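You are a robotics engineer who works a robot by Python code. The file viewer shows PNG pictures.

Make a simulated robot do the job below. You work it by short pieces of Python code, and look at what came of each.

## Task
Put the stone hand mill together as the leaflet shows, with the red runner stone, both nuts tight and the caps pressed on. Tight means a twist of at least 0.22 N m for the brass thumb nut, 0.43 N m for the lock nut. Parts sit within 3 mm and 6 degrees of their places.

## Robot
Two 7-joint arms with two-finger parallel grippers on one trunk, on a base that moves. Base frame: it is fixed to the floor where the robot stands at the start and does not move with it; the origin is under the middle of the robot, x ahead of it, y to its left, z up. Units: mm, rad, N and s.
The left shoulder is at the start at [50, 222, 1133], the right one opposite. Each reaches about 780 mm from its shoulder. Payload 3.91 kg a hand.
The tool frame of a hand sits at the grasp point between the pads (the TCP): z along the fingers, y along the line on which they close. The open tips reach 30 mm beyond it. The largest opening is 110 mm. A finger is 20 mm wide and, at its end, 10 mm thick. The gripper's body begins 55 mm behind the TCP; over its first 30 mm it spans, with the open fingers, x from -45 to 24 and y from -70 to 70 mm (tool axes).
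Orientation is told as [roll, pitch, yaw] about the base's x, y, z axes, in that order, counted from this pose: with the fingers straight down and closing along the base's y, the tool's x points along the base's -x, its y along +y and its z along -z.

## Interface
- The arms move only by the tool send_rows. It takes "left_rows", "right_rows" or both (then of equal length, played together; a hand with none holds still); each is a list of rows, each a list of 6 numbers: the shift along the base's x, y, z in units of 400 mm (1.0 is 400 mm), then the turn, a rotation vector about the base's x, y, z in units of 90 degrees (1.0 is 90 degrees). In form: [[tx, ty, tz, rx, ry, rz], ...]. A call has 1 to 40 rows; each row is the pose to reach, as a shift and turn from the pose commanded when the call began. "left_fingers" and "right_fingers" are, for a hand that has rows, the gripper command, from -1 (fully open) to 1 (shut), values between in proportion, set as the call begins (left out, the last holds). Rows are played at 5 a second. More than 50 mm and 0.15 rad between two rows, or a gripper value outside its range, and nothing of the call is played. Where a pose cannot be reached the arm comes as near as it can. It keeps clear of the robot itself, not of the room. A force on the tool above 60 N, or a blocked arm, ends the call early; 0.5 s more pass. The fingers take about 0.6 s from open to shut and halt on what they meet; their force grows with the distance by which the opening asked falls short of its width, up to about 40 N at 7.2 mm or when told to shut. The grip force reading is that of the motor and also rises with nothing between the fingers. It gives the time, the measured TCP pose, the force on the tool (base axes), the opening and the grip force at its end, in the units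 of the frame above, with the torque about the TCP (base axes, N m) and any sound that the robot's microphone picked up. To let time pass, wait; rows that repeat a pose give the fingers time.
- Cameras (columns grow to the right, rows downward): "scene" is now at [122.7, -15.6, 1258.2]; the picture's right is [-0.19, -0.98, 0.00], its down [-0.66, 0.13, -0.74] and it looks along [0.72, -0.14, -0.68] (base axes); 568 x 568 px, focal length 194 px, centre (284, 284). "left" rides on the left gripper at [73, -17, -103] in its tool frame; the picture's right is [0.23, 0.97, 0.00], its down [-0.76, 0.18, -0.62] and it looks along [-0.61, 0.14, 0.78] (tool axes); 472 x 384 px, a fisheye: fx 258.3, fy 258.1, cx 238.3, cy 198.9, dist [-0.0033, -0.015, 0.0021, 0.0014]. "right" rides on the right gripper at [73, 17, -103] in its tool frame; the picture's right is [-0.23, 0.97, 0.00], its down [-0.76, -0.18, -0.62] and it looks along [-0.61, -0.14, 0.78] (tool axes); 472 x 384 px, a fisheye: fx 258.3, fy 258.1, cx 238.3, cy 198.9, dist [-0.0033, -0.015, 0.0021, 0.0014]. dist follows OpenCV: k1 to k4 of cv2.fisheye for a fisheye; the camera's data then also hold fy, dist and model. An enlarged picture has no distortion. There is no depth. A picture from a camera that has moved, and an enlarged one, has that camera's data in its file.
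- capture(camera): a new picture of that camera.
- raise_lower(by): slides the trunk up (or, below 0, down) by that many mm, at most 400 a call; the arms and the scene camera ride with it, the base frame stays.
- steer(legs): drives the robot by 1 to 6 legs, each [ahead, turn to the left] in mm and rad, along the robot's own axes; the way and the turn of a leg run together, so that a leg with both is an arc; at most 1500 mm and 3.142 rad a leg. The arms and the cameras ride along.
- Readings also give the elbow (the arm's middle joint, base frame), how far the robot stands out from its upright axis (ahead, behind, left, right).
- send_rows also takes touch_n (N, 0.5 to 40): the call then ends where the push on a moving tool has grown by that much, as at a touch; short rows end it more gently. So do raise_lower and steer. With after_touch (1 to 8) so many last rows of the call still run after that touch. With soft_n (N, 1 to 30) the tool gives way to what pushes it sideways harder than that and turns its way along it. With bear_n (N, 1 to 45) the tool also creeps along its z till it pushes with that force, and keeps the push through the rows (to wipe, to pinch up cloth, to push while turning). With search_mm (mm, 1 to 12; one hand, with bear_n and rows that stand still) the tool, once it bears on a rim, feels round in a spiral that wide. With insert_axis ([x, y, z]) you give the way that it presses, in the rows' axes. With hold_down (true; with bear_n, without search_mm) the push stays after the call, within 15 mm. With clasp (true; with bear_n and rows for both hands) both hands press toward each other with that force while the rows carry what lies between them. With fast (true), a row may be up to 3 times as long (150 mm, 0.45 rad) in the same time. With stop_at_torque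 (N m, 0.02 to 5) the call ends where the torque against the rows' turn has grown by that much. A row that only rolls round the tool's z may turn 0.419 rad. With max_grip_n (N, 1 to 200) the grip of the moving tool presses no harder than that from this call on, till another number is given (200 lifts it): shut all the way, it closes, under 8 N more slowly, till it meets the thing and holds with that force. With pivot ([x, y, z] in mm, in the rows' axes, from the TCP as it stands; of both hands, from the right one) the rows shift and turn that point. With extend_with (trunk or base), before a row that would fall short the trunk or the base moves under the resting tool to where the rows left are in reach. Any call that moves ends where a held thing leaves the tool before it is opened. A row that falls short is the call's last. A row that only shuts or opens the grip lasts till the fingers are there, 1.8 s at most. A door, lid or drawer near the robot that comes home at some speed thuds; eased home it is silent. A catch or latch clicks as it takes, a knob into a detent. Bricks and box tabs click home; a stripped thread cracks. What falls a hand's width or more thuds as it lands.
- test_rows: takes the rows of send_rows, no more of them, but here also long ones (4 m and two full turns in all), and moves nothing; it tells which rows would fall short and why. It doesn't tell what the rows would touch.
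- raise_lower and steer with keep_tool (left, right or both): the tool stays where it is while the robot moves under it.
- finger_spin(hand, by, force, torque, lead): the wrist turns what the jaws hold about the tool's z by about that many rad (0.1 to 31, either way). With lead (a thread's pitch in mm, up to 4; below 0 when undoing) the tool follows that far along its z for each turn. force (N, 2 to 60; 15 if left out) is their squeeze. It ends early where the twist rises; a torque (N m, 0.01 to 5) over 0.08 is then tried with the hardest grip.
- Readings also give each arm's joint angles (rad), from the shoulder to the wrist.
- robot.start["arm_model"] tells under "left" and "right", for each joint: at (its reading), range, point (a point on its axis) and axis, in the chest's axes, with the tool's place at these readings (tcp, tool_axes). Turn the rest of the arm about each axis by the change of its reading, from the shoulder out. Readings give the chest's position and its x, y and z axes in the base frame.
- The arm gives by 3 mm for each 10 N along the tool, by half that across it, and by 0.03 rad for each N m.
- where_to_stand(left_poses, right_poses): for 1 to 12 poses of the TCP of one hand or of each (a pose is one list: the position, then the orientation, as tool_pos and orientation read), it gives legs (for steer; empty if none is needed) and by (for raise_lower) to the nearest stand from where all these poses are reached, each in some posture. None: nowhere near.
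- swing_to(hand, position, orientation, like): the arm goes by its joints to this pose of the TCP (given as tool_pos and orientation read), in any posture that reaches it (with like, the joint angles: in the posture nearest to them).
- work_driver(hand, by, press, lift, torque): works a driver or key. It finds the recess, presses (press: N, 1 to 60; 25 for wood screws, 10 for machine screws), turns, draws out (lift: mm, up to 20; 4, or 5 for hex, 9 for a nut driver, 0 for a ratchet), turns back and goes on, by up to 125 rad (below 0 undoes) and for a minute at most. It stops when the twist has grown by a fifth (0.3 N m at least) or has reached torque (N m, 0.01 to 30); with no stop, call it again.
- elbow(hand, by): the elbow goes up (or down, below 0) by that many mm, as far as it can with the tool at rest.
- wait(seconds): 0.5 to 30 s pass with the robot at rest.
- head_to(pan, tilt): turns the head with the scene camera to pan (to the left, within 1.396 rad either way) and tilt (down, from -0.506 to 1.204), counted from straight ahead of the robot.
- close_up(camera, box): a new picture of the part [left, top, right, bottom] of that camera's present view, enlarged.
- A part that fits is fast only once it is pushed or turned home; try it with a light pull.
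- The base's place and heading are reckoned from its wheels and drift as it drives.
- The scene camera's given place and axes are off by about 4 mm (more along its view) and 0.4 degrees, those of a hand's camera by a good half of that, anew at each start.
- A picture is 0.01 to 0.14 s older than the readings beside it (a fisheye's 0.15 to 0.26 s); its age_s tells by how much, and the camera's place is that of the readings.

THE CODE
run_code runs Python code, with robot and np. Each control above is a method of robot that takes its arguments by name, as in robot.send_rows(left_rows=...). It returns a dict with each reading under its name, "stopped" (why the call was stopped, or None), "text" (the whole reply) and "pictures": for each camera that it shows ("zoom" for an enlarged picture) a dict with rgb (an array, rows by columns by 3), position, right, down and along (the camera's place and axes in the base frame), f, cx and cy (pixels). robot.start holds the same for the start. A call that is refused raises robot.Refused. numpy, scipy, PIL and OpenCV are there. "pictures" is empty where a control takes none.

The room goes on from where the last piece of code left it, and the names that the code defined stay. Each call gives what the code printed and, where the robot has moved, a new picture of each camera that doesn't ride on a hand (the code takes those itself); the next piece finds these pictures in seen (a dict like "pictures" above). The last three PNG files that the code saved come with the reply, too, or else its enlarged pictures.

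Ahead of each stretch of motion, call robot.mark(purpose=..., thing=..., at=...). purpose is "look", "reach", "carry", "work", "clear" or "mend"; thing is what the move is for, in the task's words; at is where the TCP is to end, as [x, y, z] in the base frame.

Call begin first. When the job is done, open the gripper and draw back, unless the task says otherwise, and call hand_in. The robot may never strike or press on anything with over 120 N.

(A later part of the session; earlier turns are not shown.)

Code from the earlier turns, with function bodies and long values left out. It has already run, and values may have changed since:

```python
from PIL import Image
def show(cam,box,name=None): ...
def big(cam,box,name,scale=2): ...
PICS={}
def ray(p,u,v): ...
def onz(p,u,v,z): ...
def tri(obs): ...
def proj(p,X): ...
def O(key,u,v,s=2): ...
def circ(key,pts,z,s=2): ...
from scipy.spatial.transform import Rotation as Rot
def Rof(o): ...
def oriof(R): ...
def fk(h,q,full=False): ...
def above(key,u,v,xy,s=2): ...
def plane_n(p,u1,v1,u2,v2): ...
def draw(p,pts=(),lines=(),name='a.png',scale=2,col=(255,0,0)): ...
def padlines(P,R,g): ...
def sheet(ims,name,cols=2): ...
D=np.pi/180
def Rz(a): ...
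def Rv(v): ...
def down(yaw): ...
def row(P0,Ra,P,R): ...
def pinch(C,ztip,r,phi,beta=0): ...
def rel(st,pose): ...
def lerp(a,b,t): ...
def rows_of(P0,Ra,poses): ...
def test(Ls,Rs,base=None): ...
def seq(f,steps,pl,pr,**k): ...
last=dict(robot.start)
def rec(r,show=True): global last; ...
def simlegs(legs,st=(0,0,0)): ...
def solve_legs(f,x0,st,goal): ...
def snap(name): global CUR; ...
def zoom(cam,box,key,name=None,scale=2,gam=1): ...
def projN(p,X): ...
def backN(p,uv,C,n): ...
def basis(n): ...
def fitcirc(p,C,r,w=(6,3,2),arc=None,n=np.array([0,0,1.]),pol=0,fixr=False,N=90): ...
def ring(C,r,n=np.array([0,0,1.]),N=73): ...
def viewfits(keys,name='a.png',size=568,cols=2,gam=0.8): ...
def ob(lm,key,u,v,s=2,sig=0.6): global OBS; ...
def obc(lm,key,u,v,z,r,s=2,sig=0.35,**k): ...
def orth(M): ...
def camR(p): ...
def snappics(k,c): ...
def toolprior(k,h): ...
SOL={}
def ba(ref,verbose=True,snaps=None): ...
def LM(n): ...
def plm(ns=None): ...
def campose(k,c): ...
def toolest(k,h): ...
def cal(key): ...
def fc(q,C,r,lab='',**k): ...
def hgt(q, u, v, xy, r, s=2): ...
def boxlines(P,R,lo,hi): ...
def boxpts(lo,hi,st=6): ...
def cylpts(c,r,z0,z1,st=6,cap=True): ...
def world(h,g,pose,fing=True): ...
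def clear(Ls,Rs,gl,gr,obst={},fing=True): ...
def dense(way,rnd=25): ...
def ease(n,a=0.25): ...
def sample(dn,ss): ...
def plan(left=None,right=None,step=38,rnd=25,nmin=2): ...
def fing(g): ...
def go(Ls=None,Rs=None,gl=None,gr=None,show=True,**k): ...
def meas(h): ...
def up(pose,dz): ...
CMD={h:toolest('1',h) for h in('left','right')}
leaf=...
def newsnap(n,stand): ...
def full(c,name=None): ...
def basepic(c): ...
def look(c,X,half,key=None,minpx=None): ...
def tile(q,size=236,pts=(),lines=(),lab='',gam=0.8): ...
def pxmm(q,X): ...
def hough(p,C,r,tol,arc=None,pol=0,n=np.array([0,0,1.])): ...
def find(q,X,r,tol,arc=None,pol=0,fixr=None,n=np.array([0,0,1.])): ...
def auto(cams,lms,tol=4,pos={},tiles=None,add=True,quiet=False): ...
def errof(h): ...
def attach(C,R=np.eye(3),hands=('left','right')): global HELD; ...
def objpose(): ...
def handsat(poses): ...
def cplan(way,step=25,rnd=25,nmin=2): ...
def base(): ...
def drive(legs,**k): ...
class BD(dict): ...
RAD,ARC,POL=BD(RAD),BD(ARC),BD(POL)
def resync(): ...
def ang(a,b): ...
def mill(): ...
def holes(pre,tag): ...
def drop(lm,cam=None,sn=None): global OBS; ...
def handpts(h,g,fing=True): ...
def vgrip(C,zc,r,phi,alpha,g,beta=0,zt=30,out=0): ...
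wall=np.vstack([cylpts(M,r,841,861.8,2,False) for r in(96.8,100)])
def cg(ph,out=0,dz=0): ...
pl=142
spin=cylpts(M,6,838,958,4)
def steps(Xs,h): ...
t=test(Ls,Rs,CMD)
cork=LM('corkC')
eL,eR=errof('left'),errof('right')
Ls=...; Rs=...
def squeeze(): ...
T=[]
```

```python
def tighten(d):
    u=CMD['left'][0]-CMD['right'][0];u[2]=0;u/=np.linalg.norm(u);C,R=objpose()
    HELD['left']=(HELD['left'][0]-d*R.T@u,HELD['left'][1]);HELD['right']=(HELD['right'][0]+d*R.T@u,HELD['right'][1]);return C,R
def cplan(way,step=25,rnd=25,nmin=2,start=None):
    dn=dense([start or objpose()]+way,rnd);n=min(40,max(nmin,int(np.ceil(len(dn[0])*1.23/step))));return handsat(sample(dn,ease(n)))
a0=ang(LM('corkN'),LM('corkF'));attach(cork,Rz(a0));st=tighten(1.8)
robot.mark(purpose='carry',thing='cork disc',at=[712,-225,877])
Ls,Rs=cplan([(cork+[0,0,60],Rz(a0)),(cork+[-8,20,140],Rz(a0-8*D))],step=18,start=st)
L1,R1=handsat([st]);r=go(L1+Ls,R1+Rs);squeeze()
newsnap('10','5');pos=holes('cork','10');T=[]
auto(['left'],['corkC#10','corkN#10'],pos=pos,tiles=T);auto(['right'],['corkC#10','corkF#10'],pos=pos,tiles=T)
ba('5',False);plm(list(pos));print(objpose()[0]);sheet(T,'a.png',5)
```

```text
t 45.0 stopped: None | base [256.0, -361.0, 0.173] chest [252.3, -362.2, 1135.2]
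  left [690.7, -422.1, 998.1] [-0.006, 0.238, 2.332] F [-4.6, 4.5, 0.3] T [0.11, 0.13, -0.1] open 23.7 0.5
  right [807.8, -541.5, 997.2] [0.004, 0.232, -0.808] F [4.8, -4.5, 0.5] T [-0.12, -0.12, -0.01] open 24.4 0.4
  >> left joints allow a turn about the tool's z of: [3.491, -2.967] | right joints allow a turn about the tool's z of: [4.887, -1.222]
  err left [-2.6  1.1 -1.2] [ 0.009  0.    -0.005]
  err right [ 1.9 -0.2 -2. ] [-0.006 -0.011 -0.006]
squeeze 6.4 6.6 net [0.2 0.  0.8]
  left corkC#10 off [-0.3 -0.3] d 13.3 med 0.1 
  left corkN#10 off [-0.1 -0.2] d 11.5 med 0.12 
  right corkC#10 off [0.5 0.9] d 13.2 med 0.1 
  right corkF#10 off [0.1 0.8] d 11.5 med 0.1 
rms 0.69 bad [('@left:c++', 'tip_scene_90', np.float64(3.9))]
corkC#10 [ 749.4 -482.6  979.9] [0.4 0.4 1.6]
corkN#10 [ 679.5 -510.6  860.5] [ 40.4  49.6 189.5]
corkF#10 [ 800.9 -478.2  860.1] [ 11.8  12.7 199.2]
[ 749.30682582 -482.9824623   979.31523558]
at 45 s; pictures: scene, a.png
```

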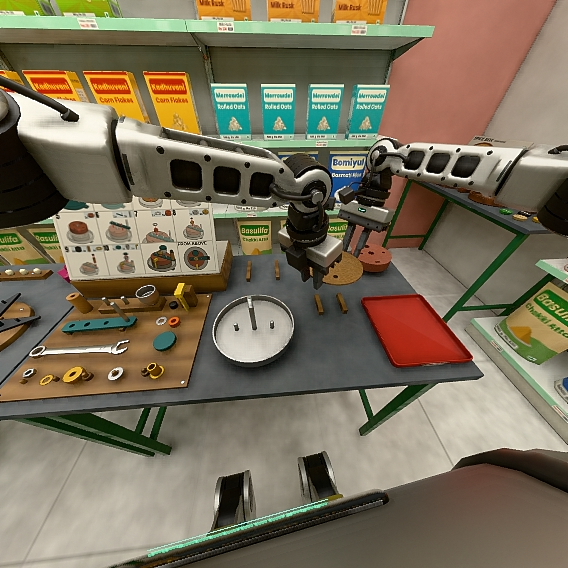

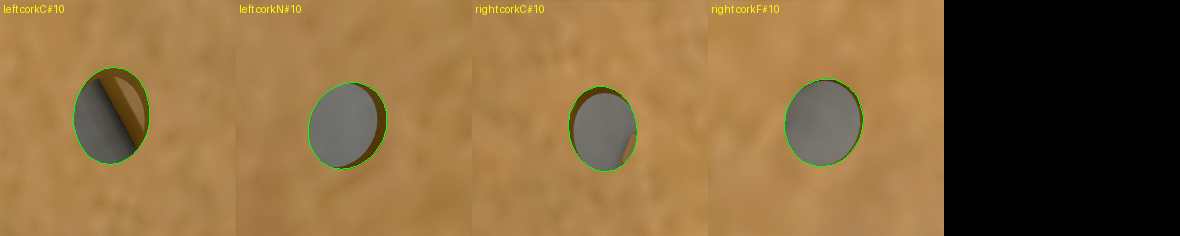

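```python
M,am=mill();C,R=objpose();a1=np.arctan2(R[1,0],R[0,0])
Ls,Rs=cplan([(M+[8,-18,980],Rz(a1+(am-a1)*0.92)),(M+[0,0,968],Rz(am))],step=26)
Le,Re=handsat([(M+[0,0,856],Rz(am))])
print(len(Ls),clear(Ls,Rs,24,24,{'spin':spin}),clear(Le,Re,24,24,{'spin':spin,'wall':wall}));t=test(Ls+Le,Rs+Re,CMD);print(t)
if t.startswith('every'):
    r=go(Ls,Rs);squeeze()
    newsnap('11','5');pos=holes('cork','11');T=[]
    o=auto(['left'],['corkC#11','corkN#11'],pos=pos,tiles=T);o.update(auto(['right'],['corkC#11','corkF#11'],pos=pos,tiles=T))
    auto(['left','right'],['sp'],tiles=T,tol=2);auto(['scene'],['rivBR','wash1','redC'],tiles=T,quiet=True)
    sheet(T,'a.png',5);sheet([full('left'),full('right')],'b.png')
```

```text
23 {'hands': (22.5, 22), 'L-spin': (19.0, 12), 'R-spin': (59.5, 22)} {'hands': (22.5, 0), 'L-spin': (35.2, 0), 'R-spin': (34.7, 0), 'L-wall': (4.8, 0), 'R-wall': (5.1, 0)}
every row is in reach
t 49.8 stopped: None | base [256.0, -361.0, 0.173] chest [254.1, -361.4, 1131.9]
  left [716.3, -223.3, 988.0] [-0.006, 0.237, 0.908] F [3.2, 6.8, 0.2] T [0.15, -0.07, -0.12] open 23.7 0.5
  right [612.9, -352.7, 986.4] [0.007, 0.231, -2.237] F [-3.6, -5.4, -0.1] T [-0.16, 0.07, -0.07] open 24.5 0.5
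  >> left joints allow a turn about the tool's z of: [1.571, -4.887] | right joints allow a turn about the tool's z of: [2.618, -3.84]
  err left [ 1.8  1.5 -0. ] [ 0.002 -0.009  0.004]
  err right [-0.  -0.1 -1.5] [-0.015  0.003 -0.003]
squeeze 7.3 6.5 net [-0.4  1.4  0.1]
  left corkC#11 off [ 1.9 -0.5] d 13.1 med 0.2 
  left corkN#11 off [ 1.9 -1.5] d 11.4 med 0.18 
  right corkC#11 off [0.5 0.2] d 12.4 med 0.65 
  right corkF#11 off [0.4 0.8] d 11.3 med 0.2 
  left sp off [-0.1  0.6] d 7.9 med 0.3 
  right sp off [-0.6  2.2] d 7.9 med 0.27
at 50 s; pictures: scene, a.png, b.png
```

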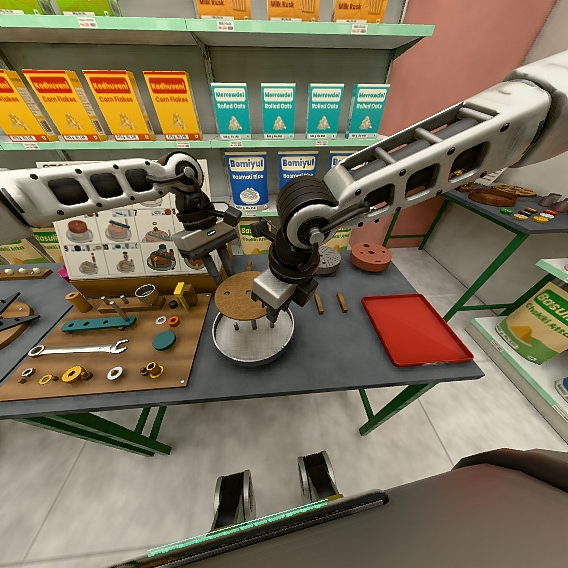

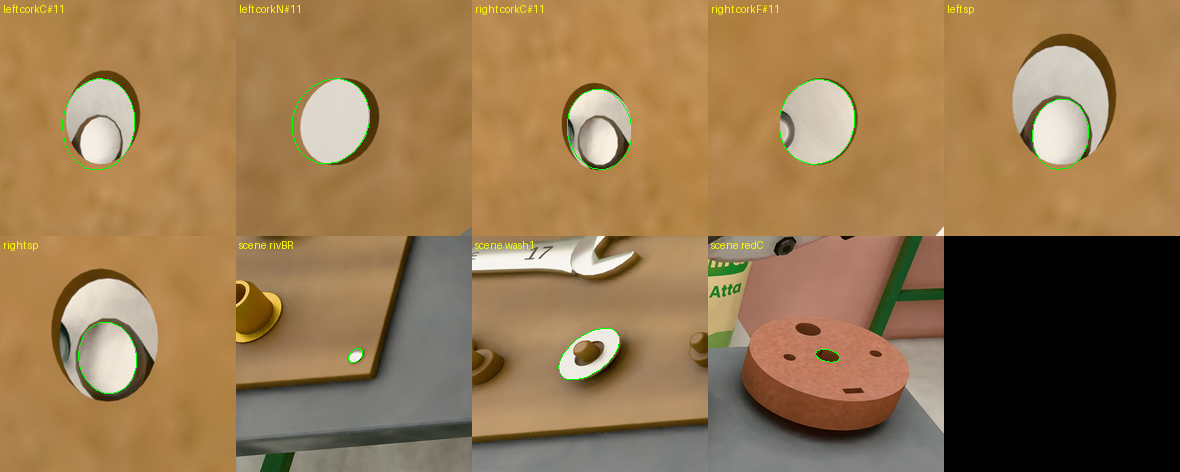

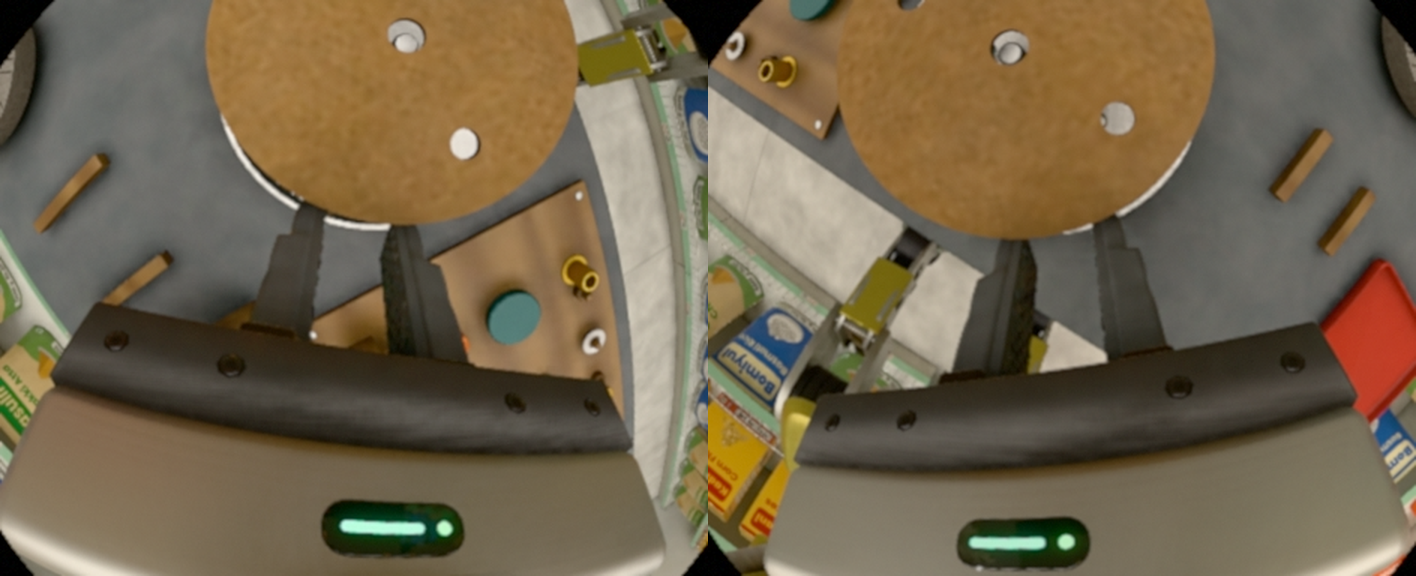

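```python
import inspect
RAD['corkC']=6.6;RAD['corkN']=RAD['corkF']=5.7;RAD['bedC']=6.6;RAD['bedN']=RAD['bedF']=5.7
for k in('corkC','corkN','corkF'): ARC[k]=[(-80,80)]
for k in('corkC#11','corkN#11','corkF#11','corkN#10','corkF#10'): drop(k)
T=[];auto(['left','right'],['rivBR','wash1','bush'],tiles=T,quiet=True);ba('5',False)
o=auto(['left'],['corkC#11','corkN#11'],pos=pos,tiles=T,add=False);o.update(auto(['right'],['corkC#11','corkF#11'],pos=pos,tiles=T,add=False))
print(tri([(o[c,'corkC#11'][0],*o[c,'corkC#11'][1]['uv']) for c in('left','right')]))
Cn,Cf=o['left','corkN#11'][1]['C'],o['right','corkF#11'][1]['C'];C=(o['left','corkC#11'][1]['C']+o['right','corkC#11'][1]['C'])/2
M,am=mill();print(C,Cn,Cf,ang(Cn,Cf)/D,M,am/D,LM('sp'))
sheet(T,'a.png',5)
```

```text
left rivBR off [0.5 0.7] d 6.1 med 0.64 REJ
  right rivBR off [0.5 1.9] d 6.5 med 0.56 REJ
rms 0.7 bad [('@left:c++', 'tip_scene_90', np.float64(4.0))]
  left corkC#11 off [ 0.9 -1.3] d 13.2 med 0.59 
  left corkN#11 off [ 0.8 -1.1] d 11.4 med 0.35 
  right corkC#11 off [ 1.1 -1. ] d 13.2 med 0.44 
  right corkF#11 off [ 1.  -1.1] d 11.4 med 0.29 
(array([ 664. , -289.7,  968.6]), [0.03, 0.03])
[ 663.9258225  -289.67022819  968.        ] [ 660.76656458 -244.69308174  968.        ] [ 666.87616952 -334.49659235  968.        ] -86.1079918254911 [ 662.83870434 -288.13934979    0.        ] -86.24019253415341 [ 662.85826974 -288.20566224  957.62585128]
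at 50 s; pictures: a.png
```

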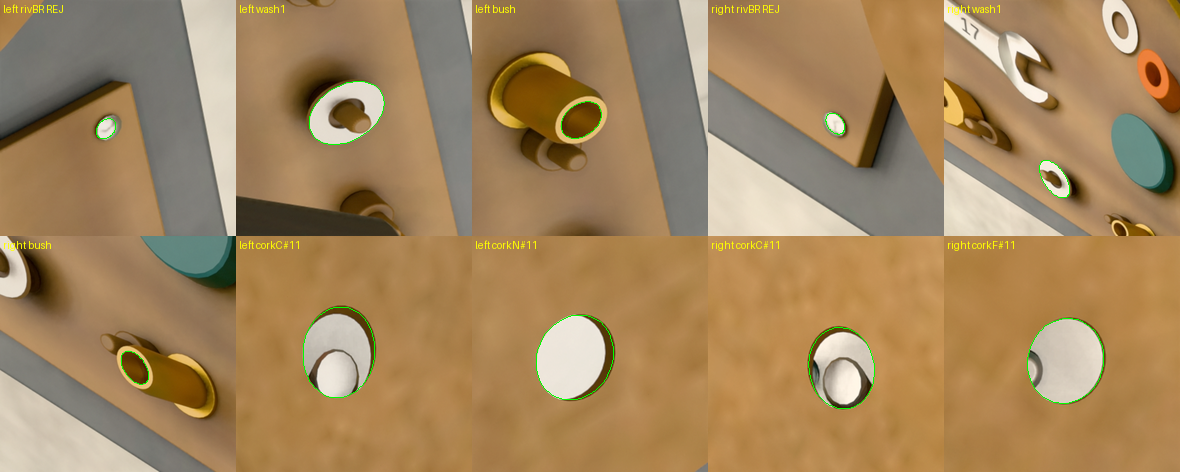

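```python
attach(C+[0,0,.3],Rz(ang(Cn,Cf)))
Ls,Rs=cplan([(M+[0,0,965],Rz(am)),(M+[0,0,855],Rz(am))],step=6,rnd=2)
r=go(Ls,Rs,touch_n=4);squeeze();print(objpose()[0])
newsnap('12','5');sheet([full('left'),full('right')],'b.png')
```

```text
t 55.4 stopped: None | base [256.0, -361.0, 0.173] chest [253.4, -362.9, 1132.2]
  left [714.3, -223.0, 875.7] [-0.004, 0.242, 0.9] F [0.0, 0.1, 0.9] T [0.0, 0.0, 0.04] open 23.8 0.1
  right [611.3, -350.7, 873.4] [0.005, 0.242, -2.24] F [1.2, -0.4, 0.5] T [0.01, -0.01, -0.03] open 24.4 0.1
  >> left joints allow a turn about the tool's z of: [1.396, -4.887] | right joints allow a turn about the tool's z of: [2.094, -4.189]
  err left [0.8 0.4 1. ] [-0.001 -0.005 -0.002]
  err right [-0.4  0.3 -1.2] [-0.005 -0.002 -0.003]
squeeze 0.1 -0.4 net [ 1.2 -0.3  1.4]
[ 662.83870434 -288.13934979  855.        ]
at 55 s; pictures: scene, b.png
```

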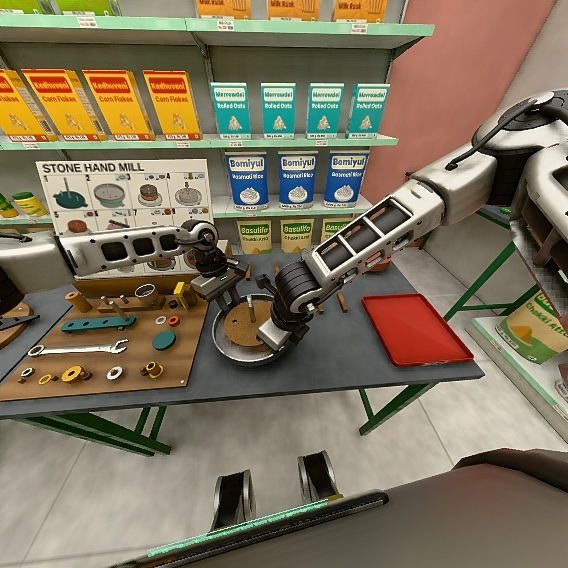

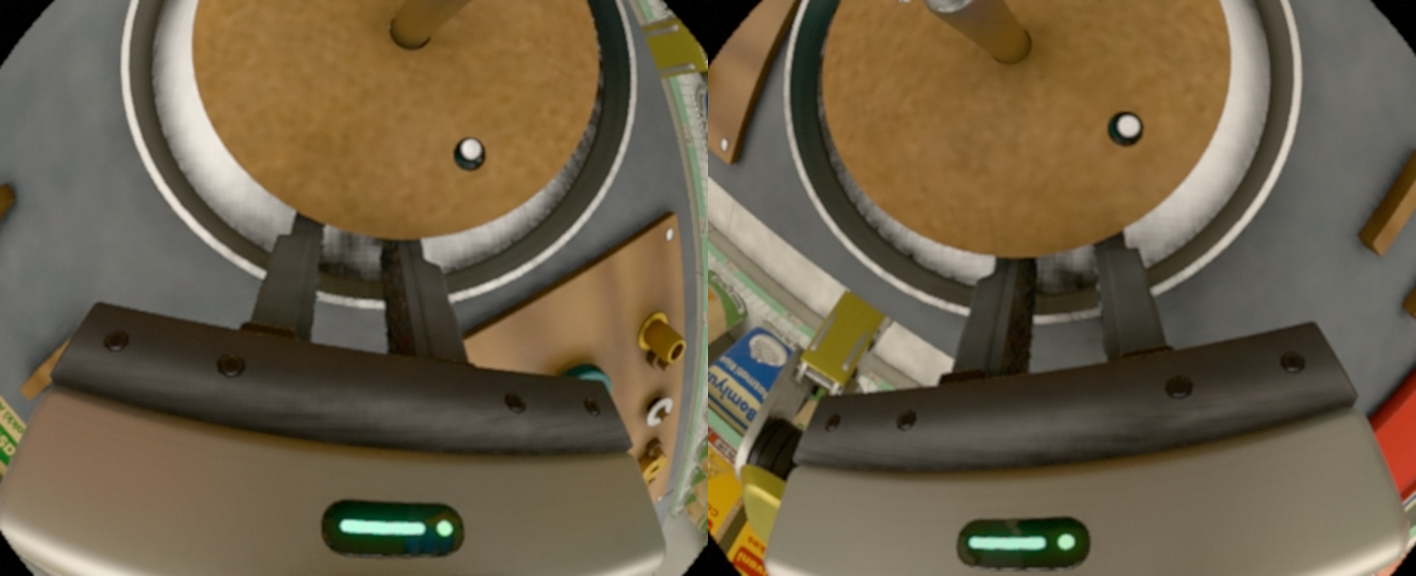

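```python
T=[]
for c,lm in(('left','pinL'),('right','pinR')):
    q=look(c,LM(lm),14);T.append(tile(q,size=400,lines=[ring(LM(lm),3.35)]))
    f=find(q,LM(lm)+[0,0,1],5.7,3,pol=1);print(c,f['C'],f['r']);T.append(tile(q,size=400))
    q=look(c,[M[0],M[1],866],14);T.append(tile(q,size=400))
sheet(T,'a.png',3)
T=[]
for c,ph in(('left',52),('right',-128)):
    q=look(c,M+[70*np.cos(ph*D),70*np.sin(ph*D),866],35);T.append(tile(q,size=500,lines=[ring(M+[0,0,z],70,N=200) for z in(862,866,870)]))
q=look('scene',M+[0,0,866],100);T.append(tile(q,size=500))
sheet(T,'b.png',3)
```

```text
left [ 661.90287653 -242.27050568  865.61084644] 5.93679356269503
right [ 663.96275242 -332.88518516  865.69821537] 5.887958542468603
at 55 s; pictures: a.png, b.png
```

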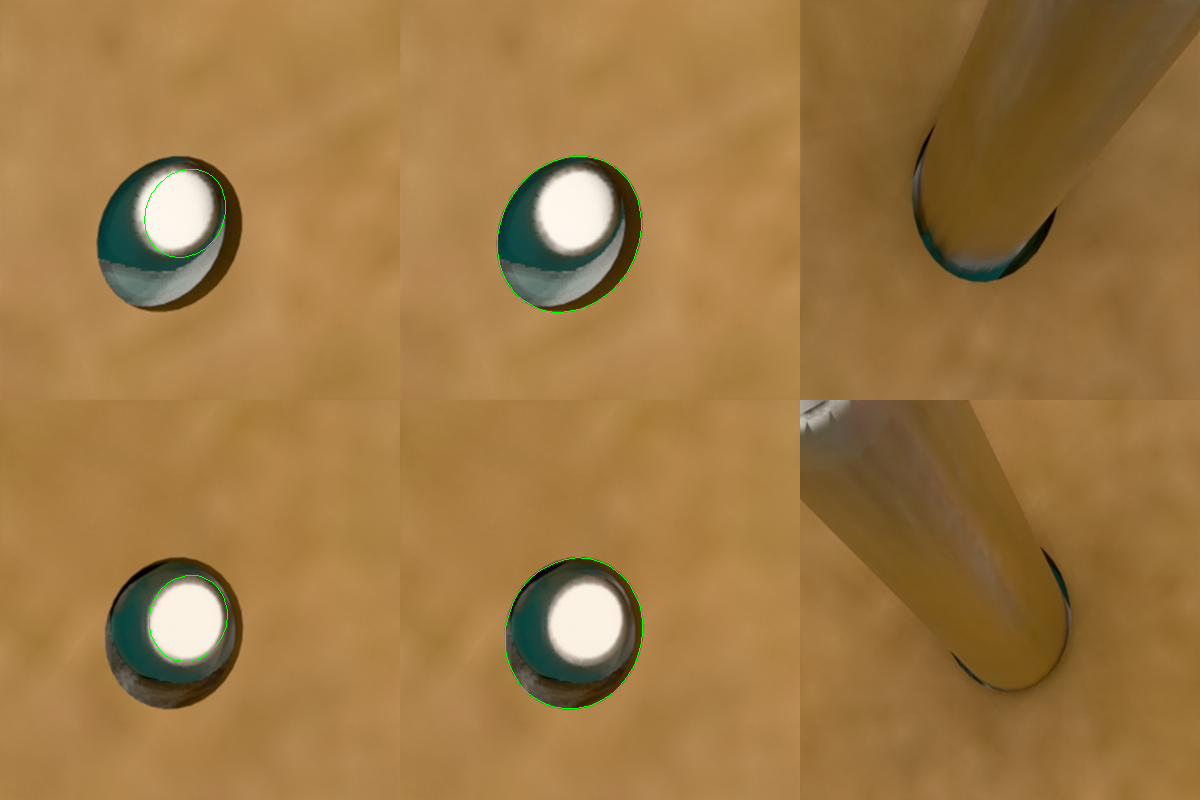

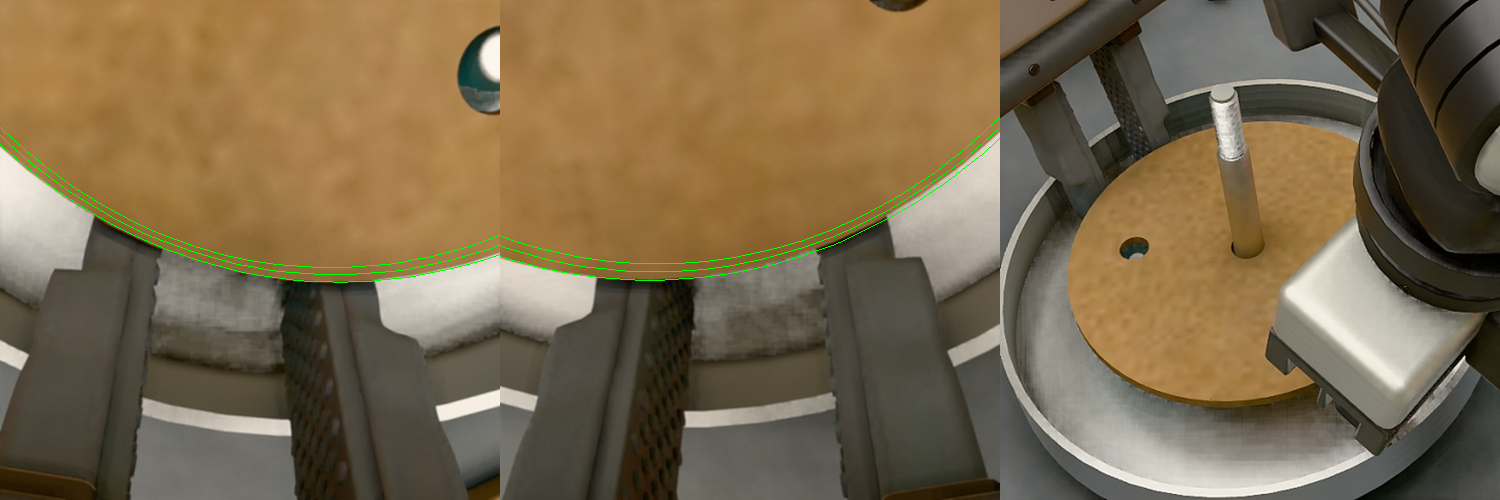

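```python
T=[];auto(['scene'],['sp','rivBR','wash1','redC'],tiles=T,quiet=True);auto(['left'],['pinL','bush'],tiles=T,tol=1.5);auto(['right'],['pinR'],tiles=T,tol=1.5);ba('5',False)
ob_=[]
for c in('left','scene'):
    q=look(c,LM('pinL')+[1,0,4],14);f=find(q,LM('pinL')+[1,0,4],5.7,3,pol=1);ob_.append((q,*f['uv']));T.append(tile(q))
X=tri(ob_);print(X,LM('pinL'));z=X[0][2]
q=look('right',LM('pinR')+[0,0,4],14);f=find(q,np.r_[LM('pinR')[:2],z],5.7,3,pol=1);print(f['C'],f['r'],LM('pinR'),(ang(X[0],f['C'])-am)/D)
q=look('scene',M+[0,0,z],90);f2=find(q,M+[0,0,z],70,4,arc=[(-150,-95),(150,200)],fixr=True);print(f2['C']);T.append(tile(q))
sheet(T,'a.png',5)
```

```text
scene redC off [-0.1 -3.5] d 21.0 med 0.87 REJ
  left pinL off [ 0.8 -0.5] d 6.4 med 0.94 
  left bush off [ 0.7 -0.9] d 12.8 med 0.12 
  right pinR off [-0.5 -0.1] d 6.4 med 0.8 
rms 0.69 bad [('@left:c++', 'tip_scene_90', np.float64(4.1))]
(array([ 662.2, -242.5,  869.1]), [0.07, 0.07]) [ 659.93219354 -243.12083145  864.52041112]
[ 664.18548787 -332.56226875  869.1       ] 5.737979082759262 [ 665.75366543 -333.10404363  864.6314145 ] -2.4968851309371343
[ 660.06640314 -287.36714425  869.1       ]
at 55 s; pictures: a.png
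```

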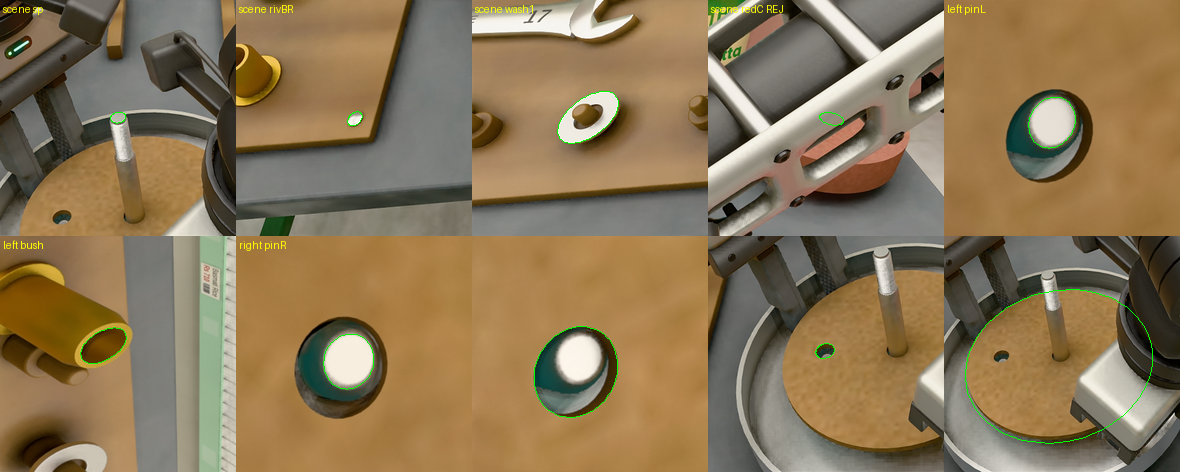

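```python
robot.mark(purpose='mend',thing='cork disc',at=[float(v) for v in CMD['left'][0].round()])
C,R=objpose();H0=dict(HELD)
L1,R1=handsat([(C+[0,0,1.5],R),(C+[0,0,1.5],Rz(1.3*D)@R),(C+[0,0,1.5],Rz(2.6*D)@R),(C+[0,0,1],Rz(2.6*D)@R)])
u=CMD['left'][0]-CMD['right'][0];u[2]=0;u/=np.linalg.norm(u)
for k in(1,2,3):
    L1.append(up(L1[3],u*0.75*k+[0,0,-0.7*k]));R1.append(up(R1[3],-u*0.75*k+[0,0,-0.7*k]))
r=go(L1,R1);squeeze()
newsnap('13','5');T=[]
for c,lm in(('left','pinL'),('right','pinR')):
    q=look(c,LM(lm),14);T.append(tile(q,size=400))
q=look('scene',M+[0,0,866],100);T.append(tile(q,size=400));sheet(T,'a.png',3)
```

```text
t 57.0 stopped: None | base [256.0, -361.0, 0.173] chest [253.4, -362.9, 1132.2]
  left [712.1, -219.8, 873.8] [-0.005, 0.24, 0.948] F [0.4, 0.2, 0.1] T [-0.01, -0.03, -0.01] open 23.8 0.0
  right [613.9, -352.9, 873.0] [0.002, 0.247, -2.197] F [-0.2, -0.5, -0.1] T [-0.02, 0.0, -0.02] open 24.4 0.1
  >> left joints allow a turn about the tool's z of: [1.571, -4.712] | right joints allow a turn about the tool's z of: [2.094, -4.189]
  err left [ 0.2 -0.4  0.2] [ 0.001 -0.006  0.   ]
  err right [ 0.7  2.1 -0.5] [ 0.001 -0.003 -0.005]
squeeze 0.4 0.5 net [ 0.2 -0.3  0. ]
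at 57 s; pictures: scene, a.png
```

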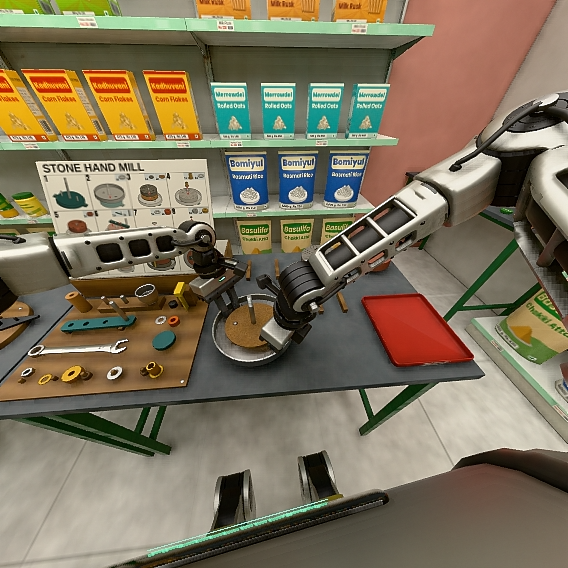

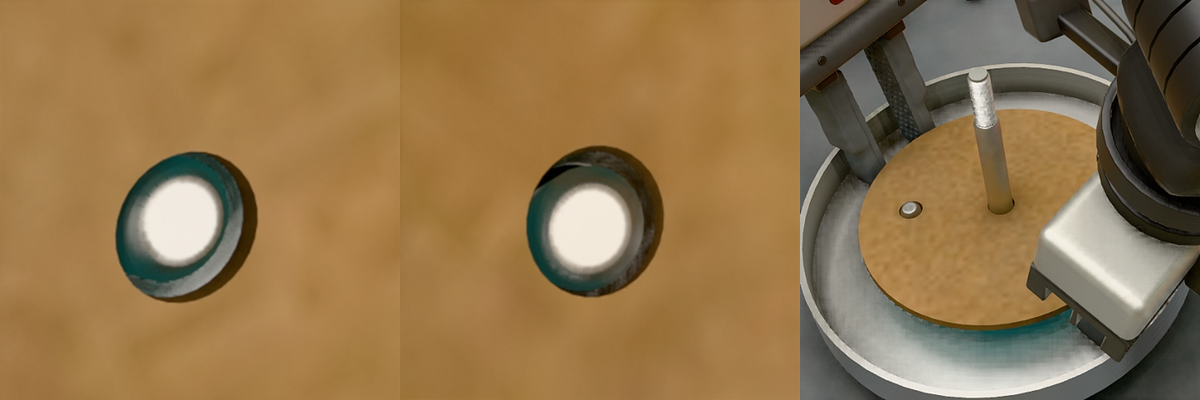

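```python
print(clear([meas('left')],[meas('right')],24,24,{'wall':wall}))
plm(['bedC','bedN','bedF','redC','redL','redR','redFeed','redSlot'])
bed=LM('bedC');red=LM('redC')
def pl6(p): return [float(v) for v in list(p[0])+list(oriof(p[1]))]
b,t=base();st0=(b[0],b[1],t)
for name,C,ph in[('bed',bed,65),('bed',bed,75),('bed',bed,90),('red',red,90),('red',red,75),('red',red,60)]:
    r=robot.where_to_stand(left_poses=[pl6(vgrip(C,C[2]-12.5,70,ph*D,20*D,34))],right_poses=[pl6(vgrip(C,C[2]-12.5,70,(ph-180)*D,20*D,34))])
    print(name,ph,r.get('legs'),r.get('by'),np.round(simlegs(r['legs'],st0),2) if r.get('legs') else None)
zoom('right',[0,120,230,384],'r13_body','a.png',scale=1.5,gam=.7)
q=cal('s0_floor');print('leg',onz(q,915/2,350/2,0),'shelf front',onz(q,897/2,190/2,300),onz(q,283/2,330/2,300))
q=cal('s13') if 's13' in PICS else basepic('scene');print('edge',onz(q,0,416,818),onz(q,484,375,818),'leg',onz(q,362,434,0))
```

```text
{'hands': (24.4, 0), 'L-wall': (1.8, 0), 'R-wall': (3.5, 0)}
bedN [ 907.4 -502.9  863.3] [0.3 0.3 0.6]
bedC [ 952.5 -499.9  863.3] [0.4 0.3 0.6]
bedF [ 997.5 -496.9  863.4] [0.4 0.4 0.6]
redC [ 965.  -685.   867.1] [0.5 0.5 0.6]
redL [ 962.6 -649.2  867.1] [0.4 0.5 0.7]
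redR [ 969.  -731.9  866.3] [1.3 1.1 1.1]
redFeed [1011.1 -682.3  867. ] [0.5 0.6 0.7]
redSlot [ 909.7 -688.5  867.3] [1.1 0.9 1. ]
bed 65 [[0.0, -0.141], [1060.7, 0.0], [0.0, -0.12]] 0.0 [1316.16 -327.06   -0.09]
bed 75 [[0.0, -0.141], [1060.7, 0.0], [0.0, -0.12]] 0.0 [1316.16 -327.06   -0.09]
bed 90 [[0.0, -0.785], [212.1, 0.0], [0.0, 0.785]] -200.0 [ 429.6  -482.85    0.17]
red 90 [[0.0, -1.145], [906.2, 0.0], [0.0, 1.407]] 0.0 [  766.78 -1109.53     0.44]
red 75 [[0.0, -1.145], [906.2, 0.0], [0.0, 1.407]] 0.0 [  766.78 -1109.53     0.44]
red 60 [[0.0, -1.072], [939.7, 0.0], [0.0, 1.595]] 0.0 [  840.86 -1096.51     0.7 ]
leg [ 577.29910212 -769.16638248    0.        ] shelf front [ 702.59127793 -700.56615028  300.        ] [647.84461056 212.49050698 300.        ]
edge [481.35122376 186.26049129 818.        ] [ 547.5321191  -807.84251447  818.        ] leg [ 580.89673925 -770.05768743    0.        ]
at 57 s; pictures: scene, a.png
```

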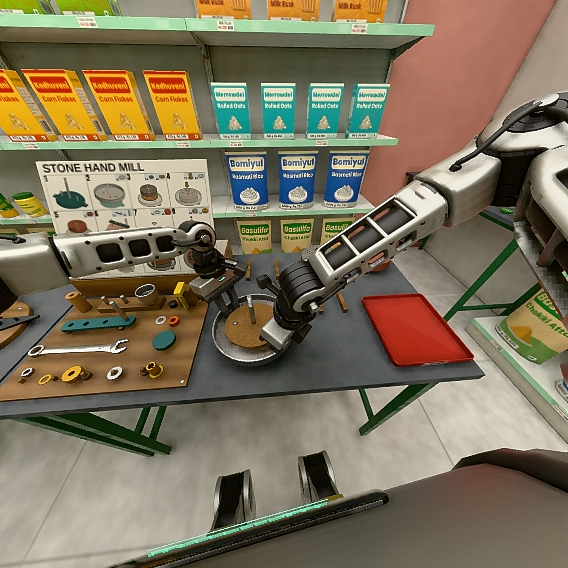

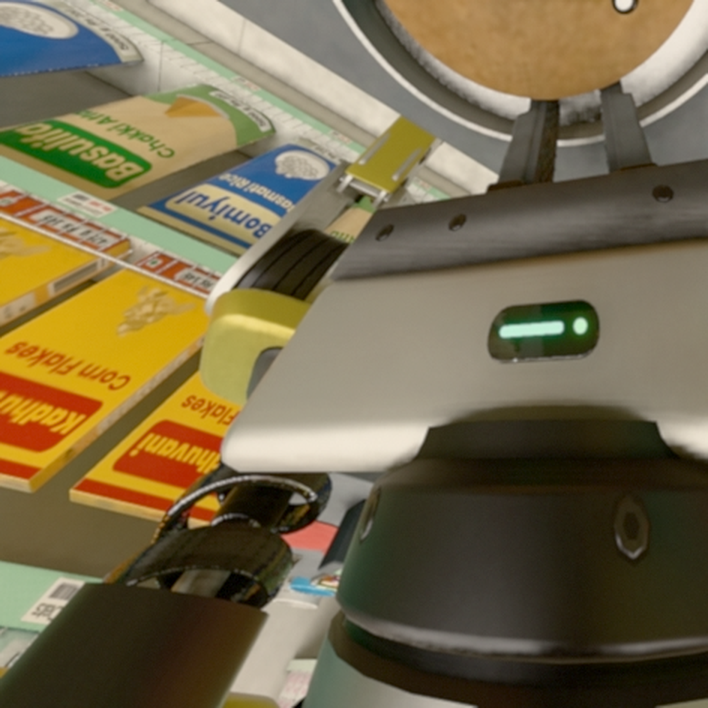

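```python
robot.mark(purpose='clear',thing='cork disc',at=[740,-185,1010])
def retreat(h,d,out,u): P,R=CMD[h];return (P-d*R[:,2]+out*u,R)
u=CMD['left'][0]-CMD['right'][0];u[2]=0;u/=np.linalg.norm(u)
WL=[retreat('left',8,1,u),retreat('left',20,1.5,u),retreat('left',45,8,u)];WR=[retreat('right',8,1.5,-u),retreat('right',20,2,-u),retreat('right',45,8,-u)]
Mz=M+[0,0,985]
WL.append(vgrip(Mz,985,70,72*D,20*D,34,out=25));WR.append(vgrip(Mz,985,70,-108*D,20*D,34,out=25))
dn=[dense([CMD[h]]+w,6) for h,w in(('left',WL),('right',WR))]
ss=np.array([.02,.05,.085,.125,.18,.26,.37,.5,.63,.76,.87,.95,1.])
Ls,Rs=sample(dn[0],ss),sample(dn[1],ss)
print(steps(Ls,'left'),clear(Ls,Rs,24,24,{'wall':wall,'spin':spin,'leaf':leaf}),[round(p[0][2]) for p in Ls])
t=test(Ls,Rs,CMD);print(t)
if t.startswith('every'):
    r=go(Ls,Rs);newsnap('14','5')
    T=[tile(look('scene',M+[0,0,850],110),size=576),full('right')];sheet(T,'a.png')
```

```text
(np.float64(17.2), 0.057) {'hands': (29.9, 0), 'L-wall': (1.1, 2), 'R-wall': (1.6, 2), 'L-spin': (37.8, 0), 'R-spin': (37.1, 0), 'L-leaf': (49.5, 0), 'R-leaf': (235.7, 0)} [877, 883, 889, 896, 905, 918, 932, 948, 964, 980, 994, 1004, 1010]
every row is in reach
t 60.0 stopped: None | base [256.0, -361.0, 0.173] chest [253.4, -362.9, 1132.7]
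  left [698.2, -180.7, 1009.8] [-0.001, 0.353, 1.255] F [0.0, 0.3, -0.2] T [0.0, 0.03, -0.02] open 23.8 0.0
  right [628.6, -395.4, 1008.4] [-0.003, 0.349, -1.889] F [0.6, 0.7, 0.4] T [-0.01, -0.02, 0.03] open 24.4 0.0
  >> left joints allow a turn about the tool's z of: [1.92, -4.538] | right joints allow a turn about the tool's z of: [2.967, -3.316]
  err left [0.6 0.4 0. ] [-0.004  0.    -0.001]
  err right [ 0.5 -0.2 -1.4] [ 0.001  0.003 -0.003]
at 60 s; pictures: scene, a.png
```

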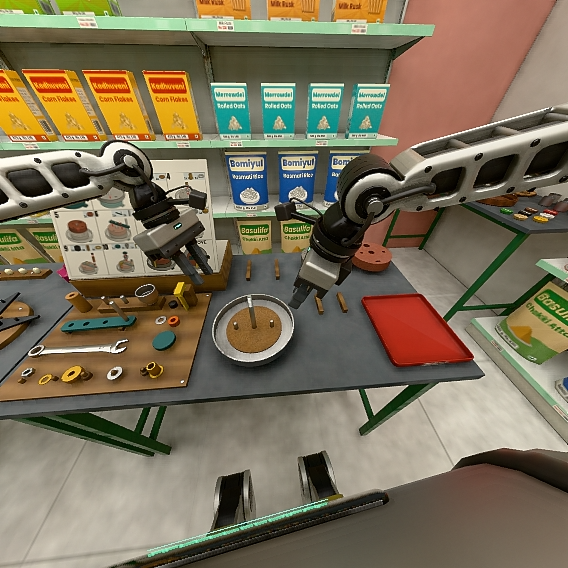

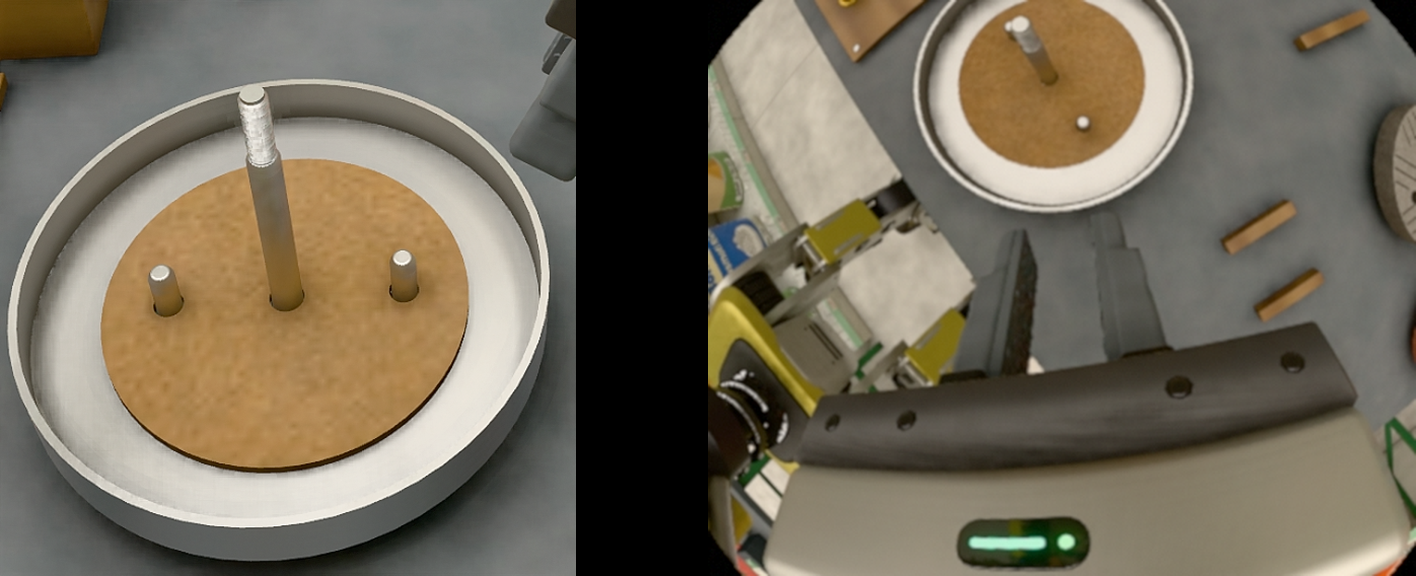

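```python
T=[];auto(['scene'],['sp','pinL','pinR','rivBR','wash1'],tiles=T,quiet=True);auto(['right'],['sp','pinR'],tiles=T,quiet=True);auto(['left'],['sp','pinL','orange','wash2'],tiles=T,quiet=True);ba('5',False)
q=look('scene',M+[0,0,845],90);print('cork top',[ (z,find(q,M+[0,0,z],70,3,arc=[(90,270)],fixr=True)['C'].round(1)) for z in(843,845)],M)
zoom('right',[0,110,190,340],'r14_body');b,t=base();Q=Rz(t);ims=[]
for k in('r14_body','r13_body'):
    q=cal(k);L=[[b+Q@np.array([x,y,z]) for x,y in[(-80,180),(80,180),(80,-180)]] for z in(790,820)]
    ims.append(tile(q,size=700,gam=.7,lines=L))
sheet(ims,'a.png')
```

```text
left wash2 off [-0.7  4.7] d 27.9 med 0.82 REJ
rms 0.68 bad [('@left:c++', 'tip_scene_90', np.float64(4.0))]
cork top [(843, array([ 664. , -287.8,  843. ])), (845, array([ 662.2, -288.2,  845. ]))] [ 662.83870434 -288.13934979    0.        ]
at 60 s; pictures: a.png
```

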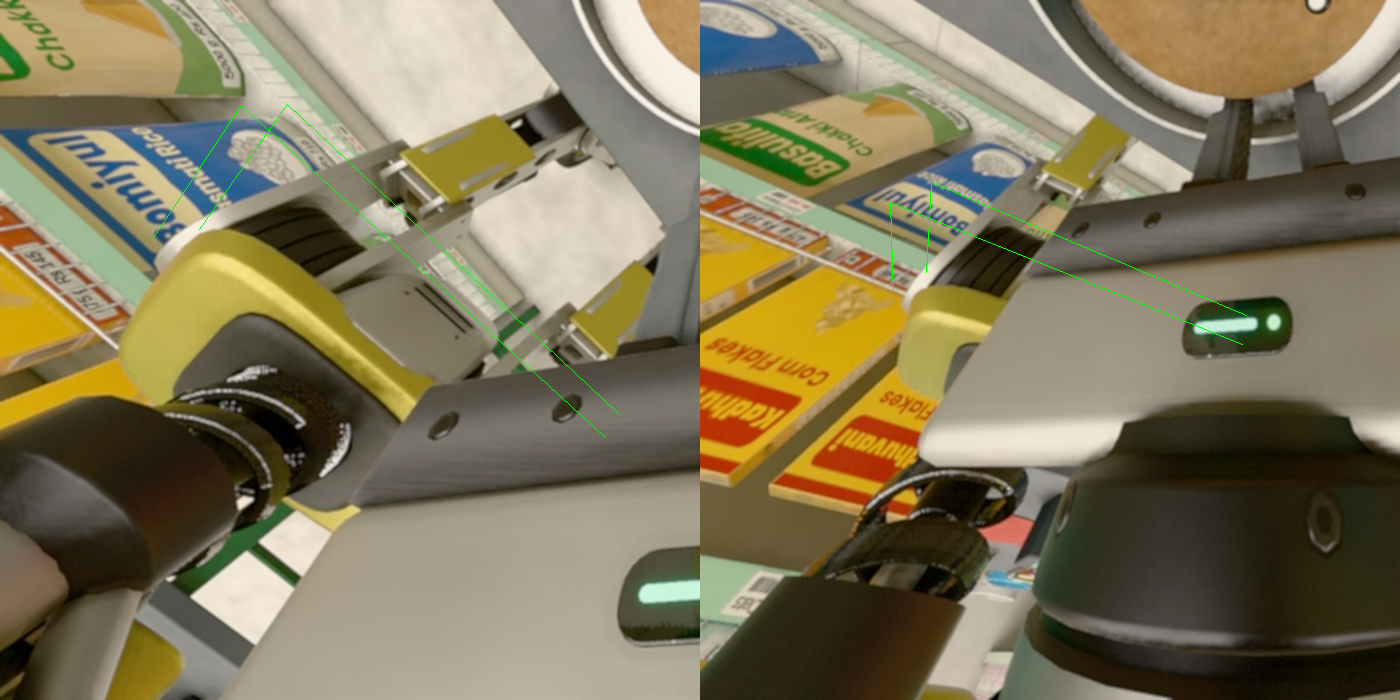

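```python
s=700/472;qa,qb=cal('r14_body'),cal('r13_body')
for (u1,v1),(u2,v2) in[((222,228),(240,287)),((400,152),(345,168)),((120,350),(198,350)),((312,207),(325,226))]:
    X,e=tri([(qa,u1/s,v1/s),(qb,u2/s,v2/s)]);print((Q.T@(X-b)).round(),e)
cur=(b[0],b[1],t)
def relto(st,pose):
    P,R=rel(st,pose);return Q@P+b,Q@R
def wd(st,pose,h):
    P,R=rel(st,pose);return round(np.linalg.norm(P-190*R[:,2]-[50,222 if h=='left' else -222,1132]))
for S2,ph,P2 in[((385,-378,-22*D),60,(262,-385,22*D)),((385,-378,-22*D),58,(272,-392,30*D))]:
    f=lambda C,z,ph,h:vgrip(C,z,70,ph,20*D,34,out=-10)
    steps_=[(S2,bed,930,0),(S2,bed,850,0),(S2,bed,985,0),(S2,(850,-480),985,20),(P2,M,985,90),(P2,M,860,90)]
    Ls=[relto(s_,f(C,z,(ph+r_)*D,0)) for s_,C,z,r_ in steps_];Rs=[relto(s_,f(C,z,(ph-180+r_)*D,0)) for s_,C,z,r_ in steps_]
    print([(wd(s_,f(C,z,(ph+r_)*D,0),'left'),wd(s_,f(C,z,(ph-180+r_)*D,0),'right')) for s_,C,z,r_ in steps_],test(Ls,Rs,CMD))
Image.new('RGB',(8,8)).save('a.png')
```

```text
[ -9. 133. 829.] [5.81, 5.81]
[ 28. 155. 675.] [2.75, 2.75]
[-216.  167.  818.] [10.81, 10.81]
[-47. 146. 722.] [14.68, 14.68]
[(542, 533), (548, 539), (545, 536), (394, 481), (324, 452), (327, 454)] every row is in reach
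[(547, 529), (553, 535), (550, 532), (399, 476), (344, 411), (347, 413)] every row is in reach
at 60 s; pictures: scene, a.png
```

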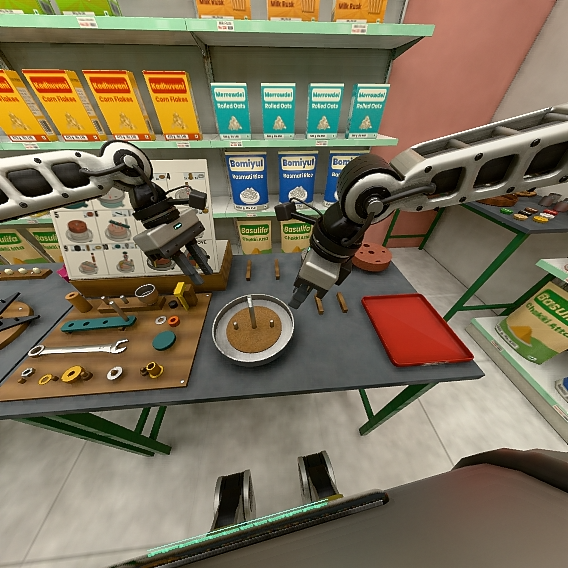

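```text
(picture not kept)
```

```python
robot.mark(purpose='reach',thing='bed stone',at=[993,-430,880])
r=drive([[134,-0.56]]);newsnap('15','15');resync()
T=[];auto(['scene'],['sp','pinL','pinR','bedC','bedN','bedF','redC','redL','redR','redFeed','rivBR','wash1'],tiles=T,tol=7,quiet=True)
ba('15',False);print(SOL['T:5']);plm(['sp','bedC','bedN','bedF','redC']);sheet(T,'a.png',6);sheet([full('left'),full('right')],'b.png')
```

```text
t 66.0 stopped: stopped in leg 1: the robot was blocked (the scanner: something stands in the base's way); the commanded pose is now the measured one | base [364.4, -370.5, -0.292] chest [365.1, -369.3, 1131.4]
  left [844.0, -405.7, 1009.3] [-0.001, 0.353, 0.786] F [-1.3, 0.6, -0.3] T [-0.02, 0.0, -0.02] open 23.8 0.1
  right [685.9, -565.8, 1009.7] [-0.005, 0.35, -2.357] F [-0.5, -0.2, -0.2] T [0.03, -0.02, -0.01] open 24.4 0.0
  err left [ 4.2  2.  -0.5]
  err right [ 4.3  2.1 -0.1]
resync [4.2 2.1 0. ]
rms 0.67 bad [('@left:c++', 'tip_scene_90', np.float64(4.0))]
[ 0.69610679 -2.64681351 -0.00586896]
sp [ 662.2 -285.6  957.6] [0.8 0.8 0.5]
bedN [ 908.  -498.8  863.5] [0.8 0.8 0.5]
bedC [ 953.  -495.6  863.4] [0.8 0.9 0.5]
bedF [ 998.1 -492.3  863.3] [0.9 0.9 0.6]
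redC [ 966.5 -680.5  867.2] [0.9 0.9 0.6]
at 66 s; pictures: scene, a.png, b.png
```

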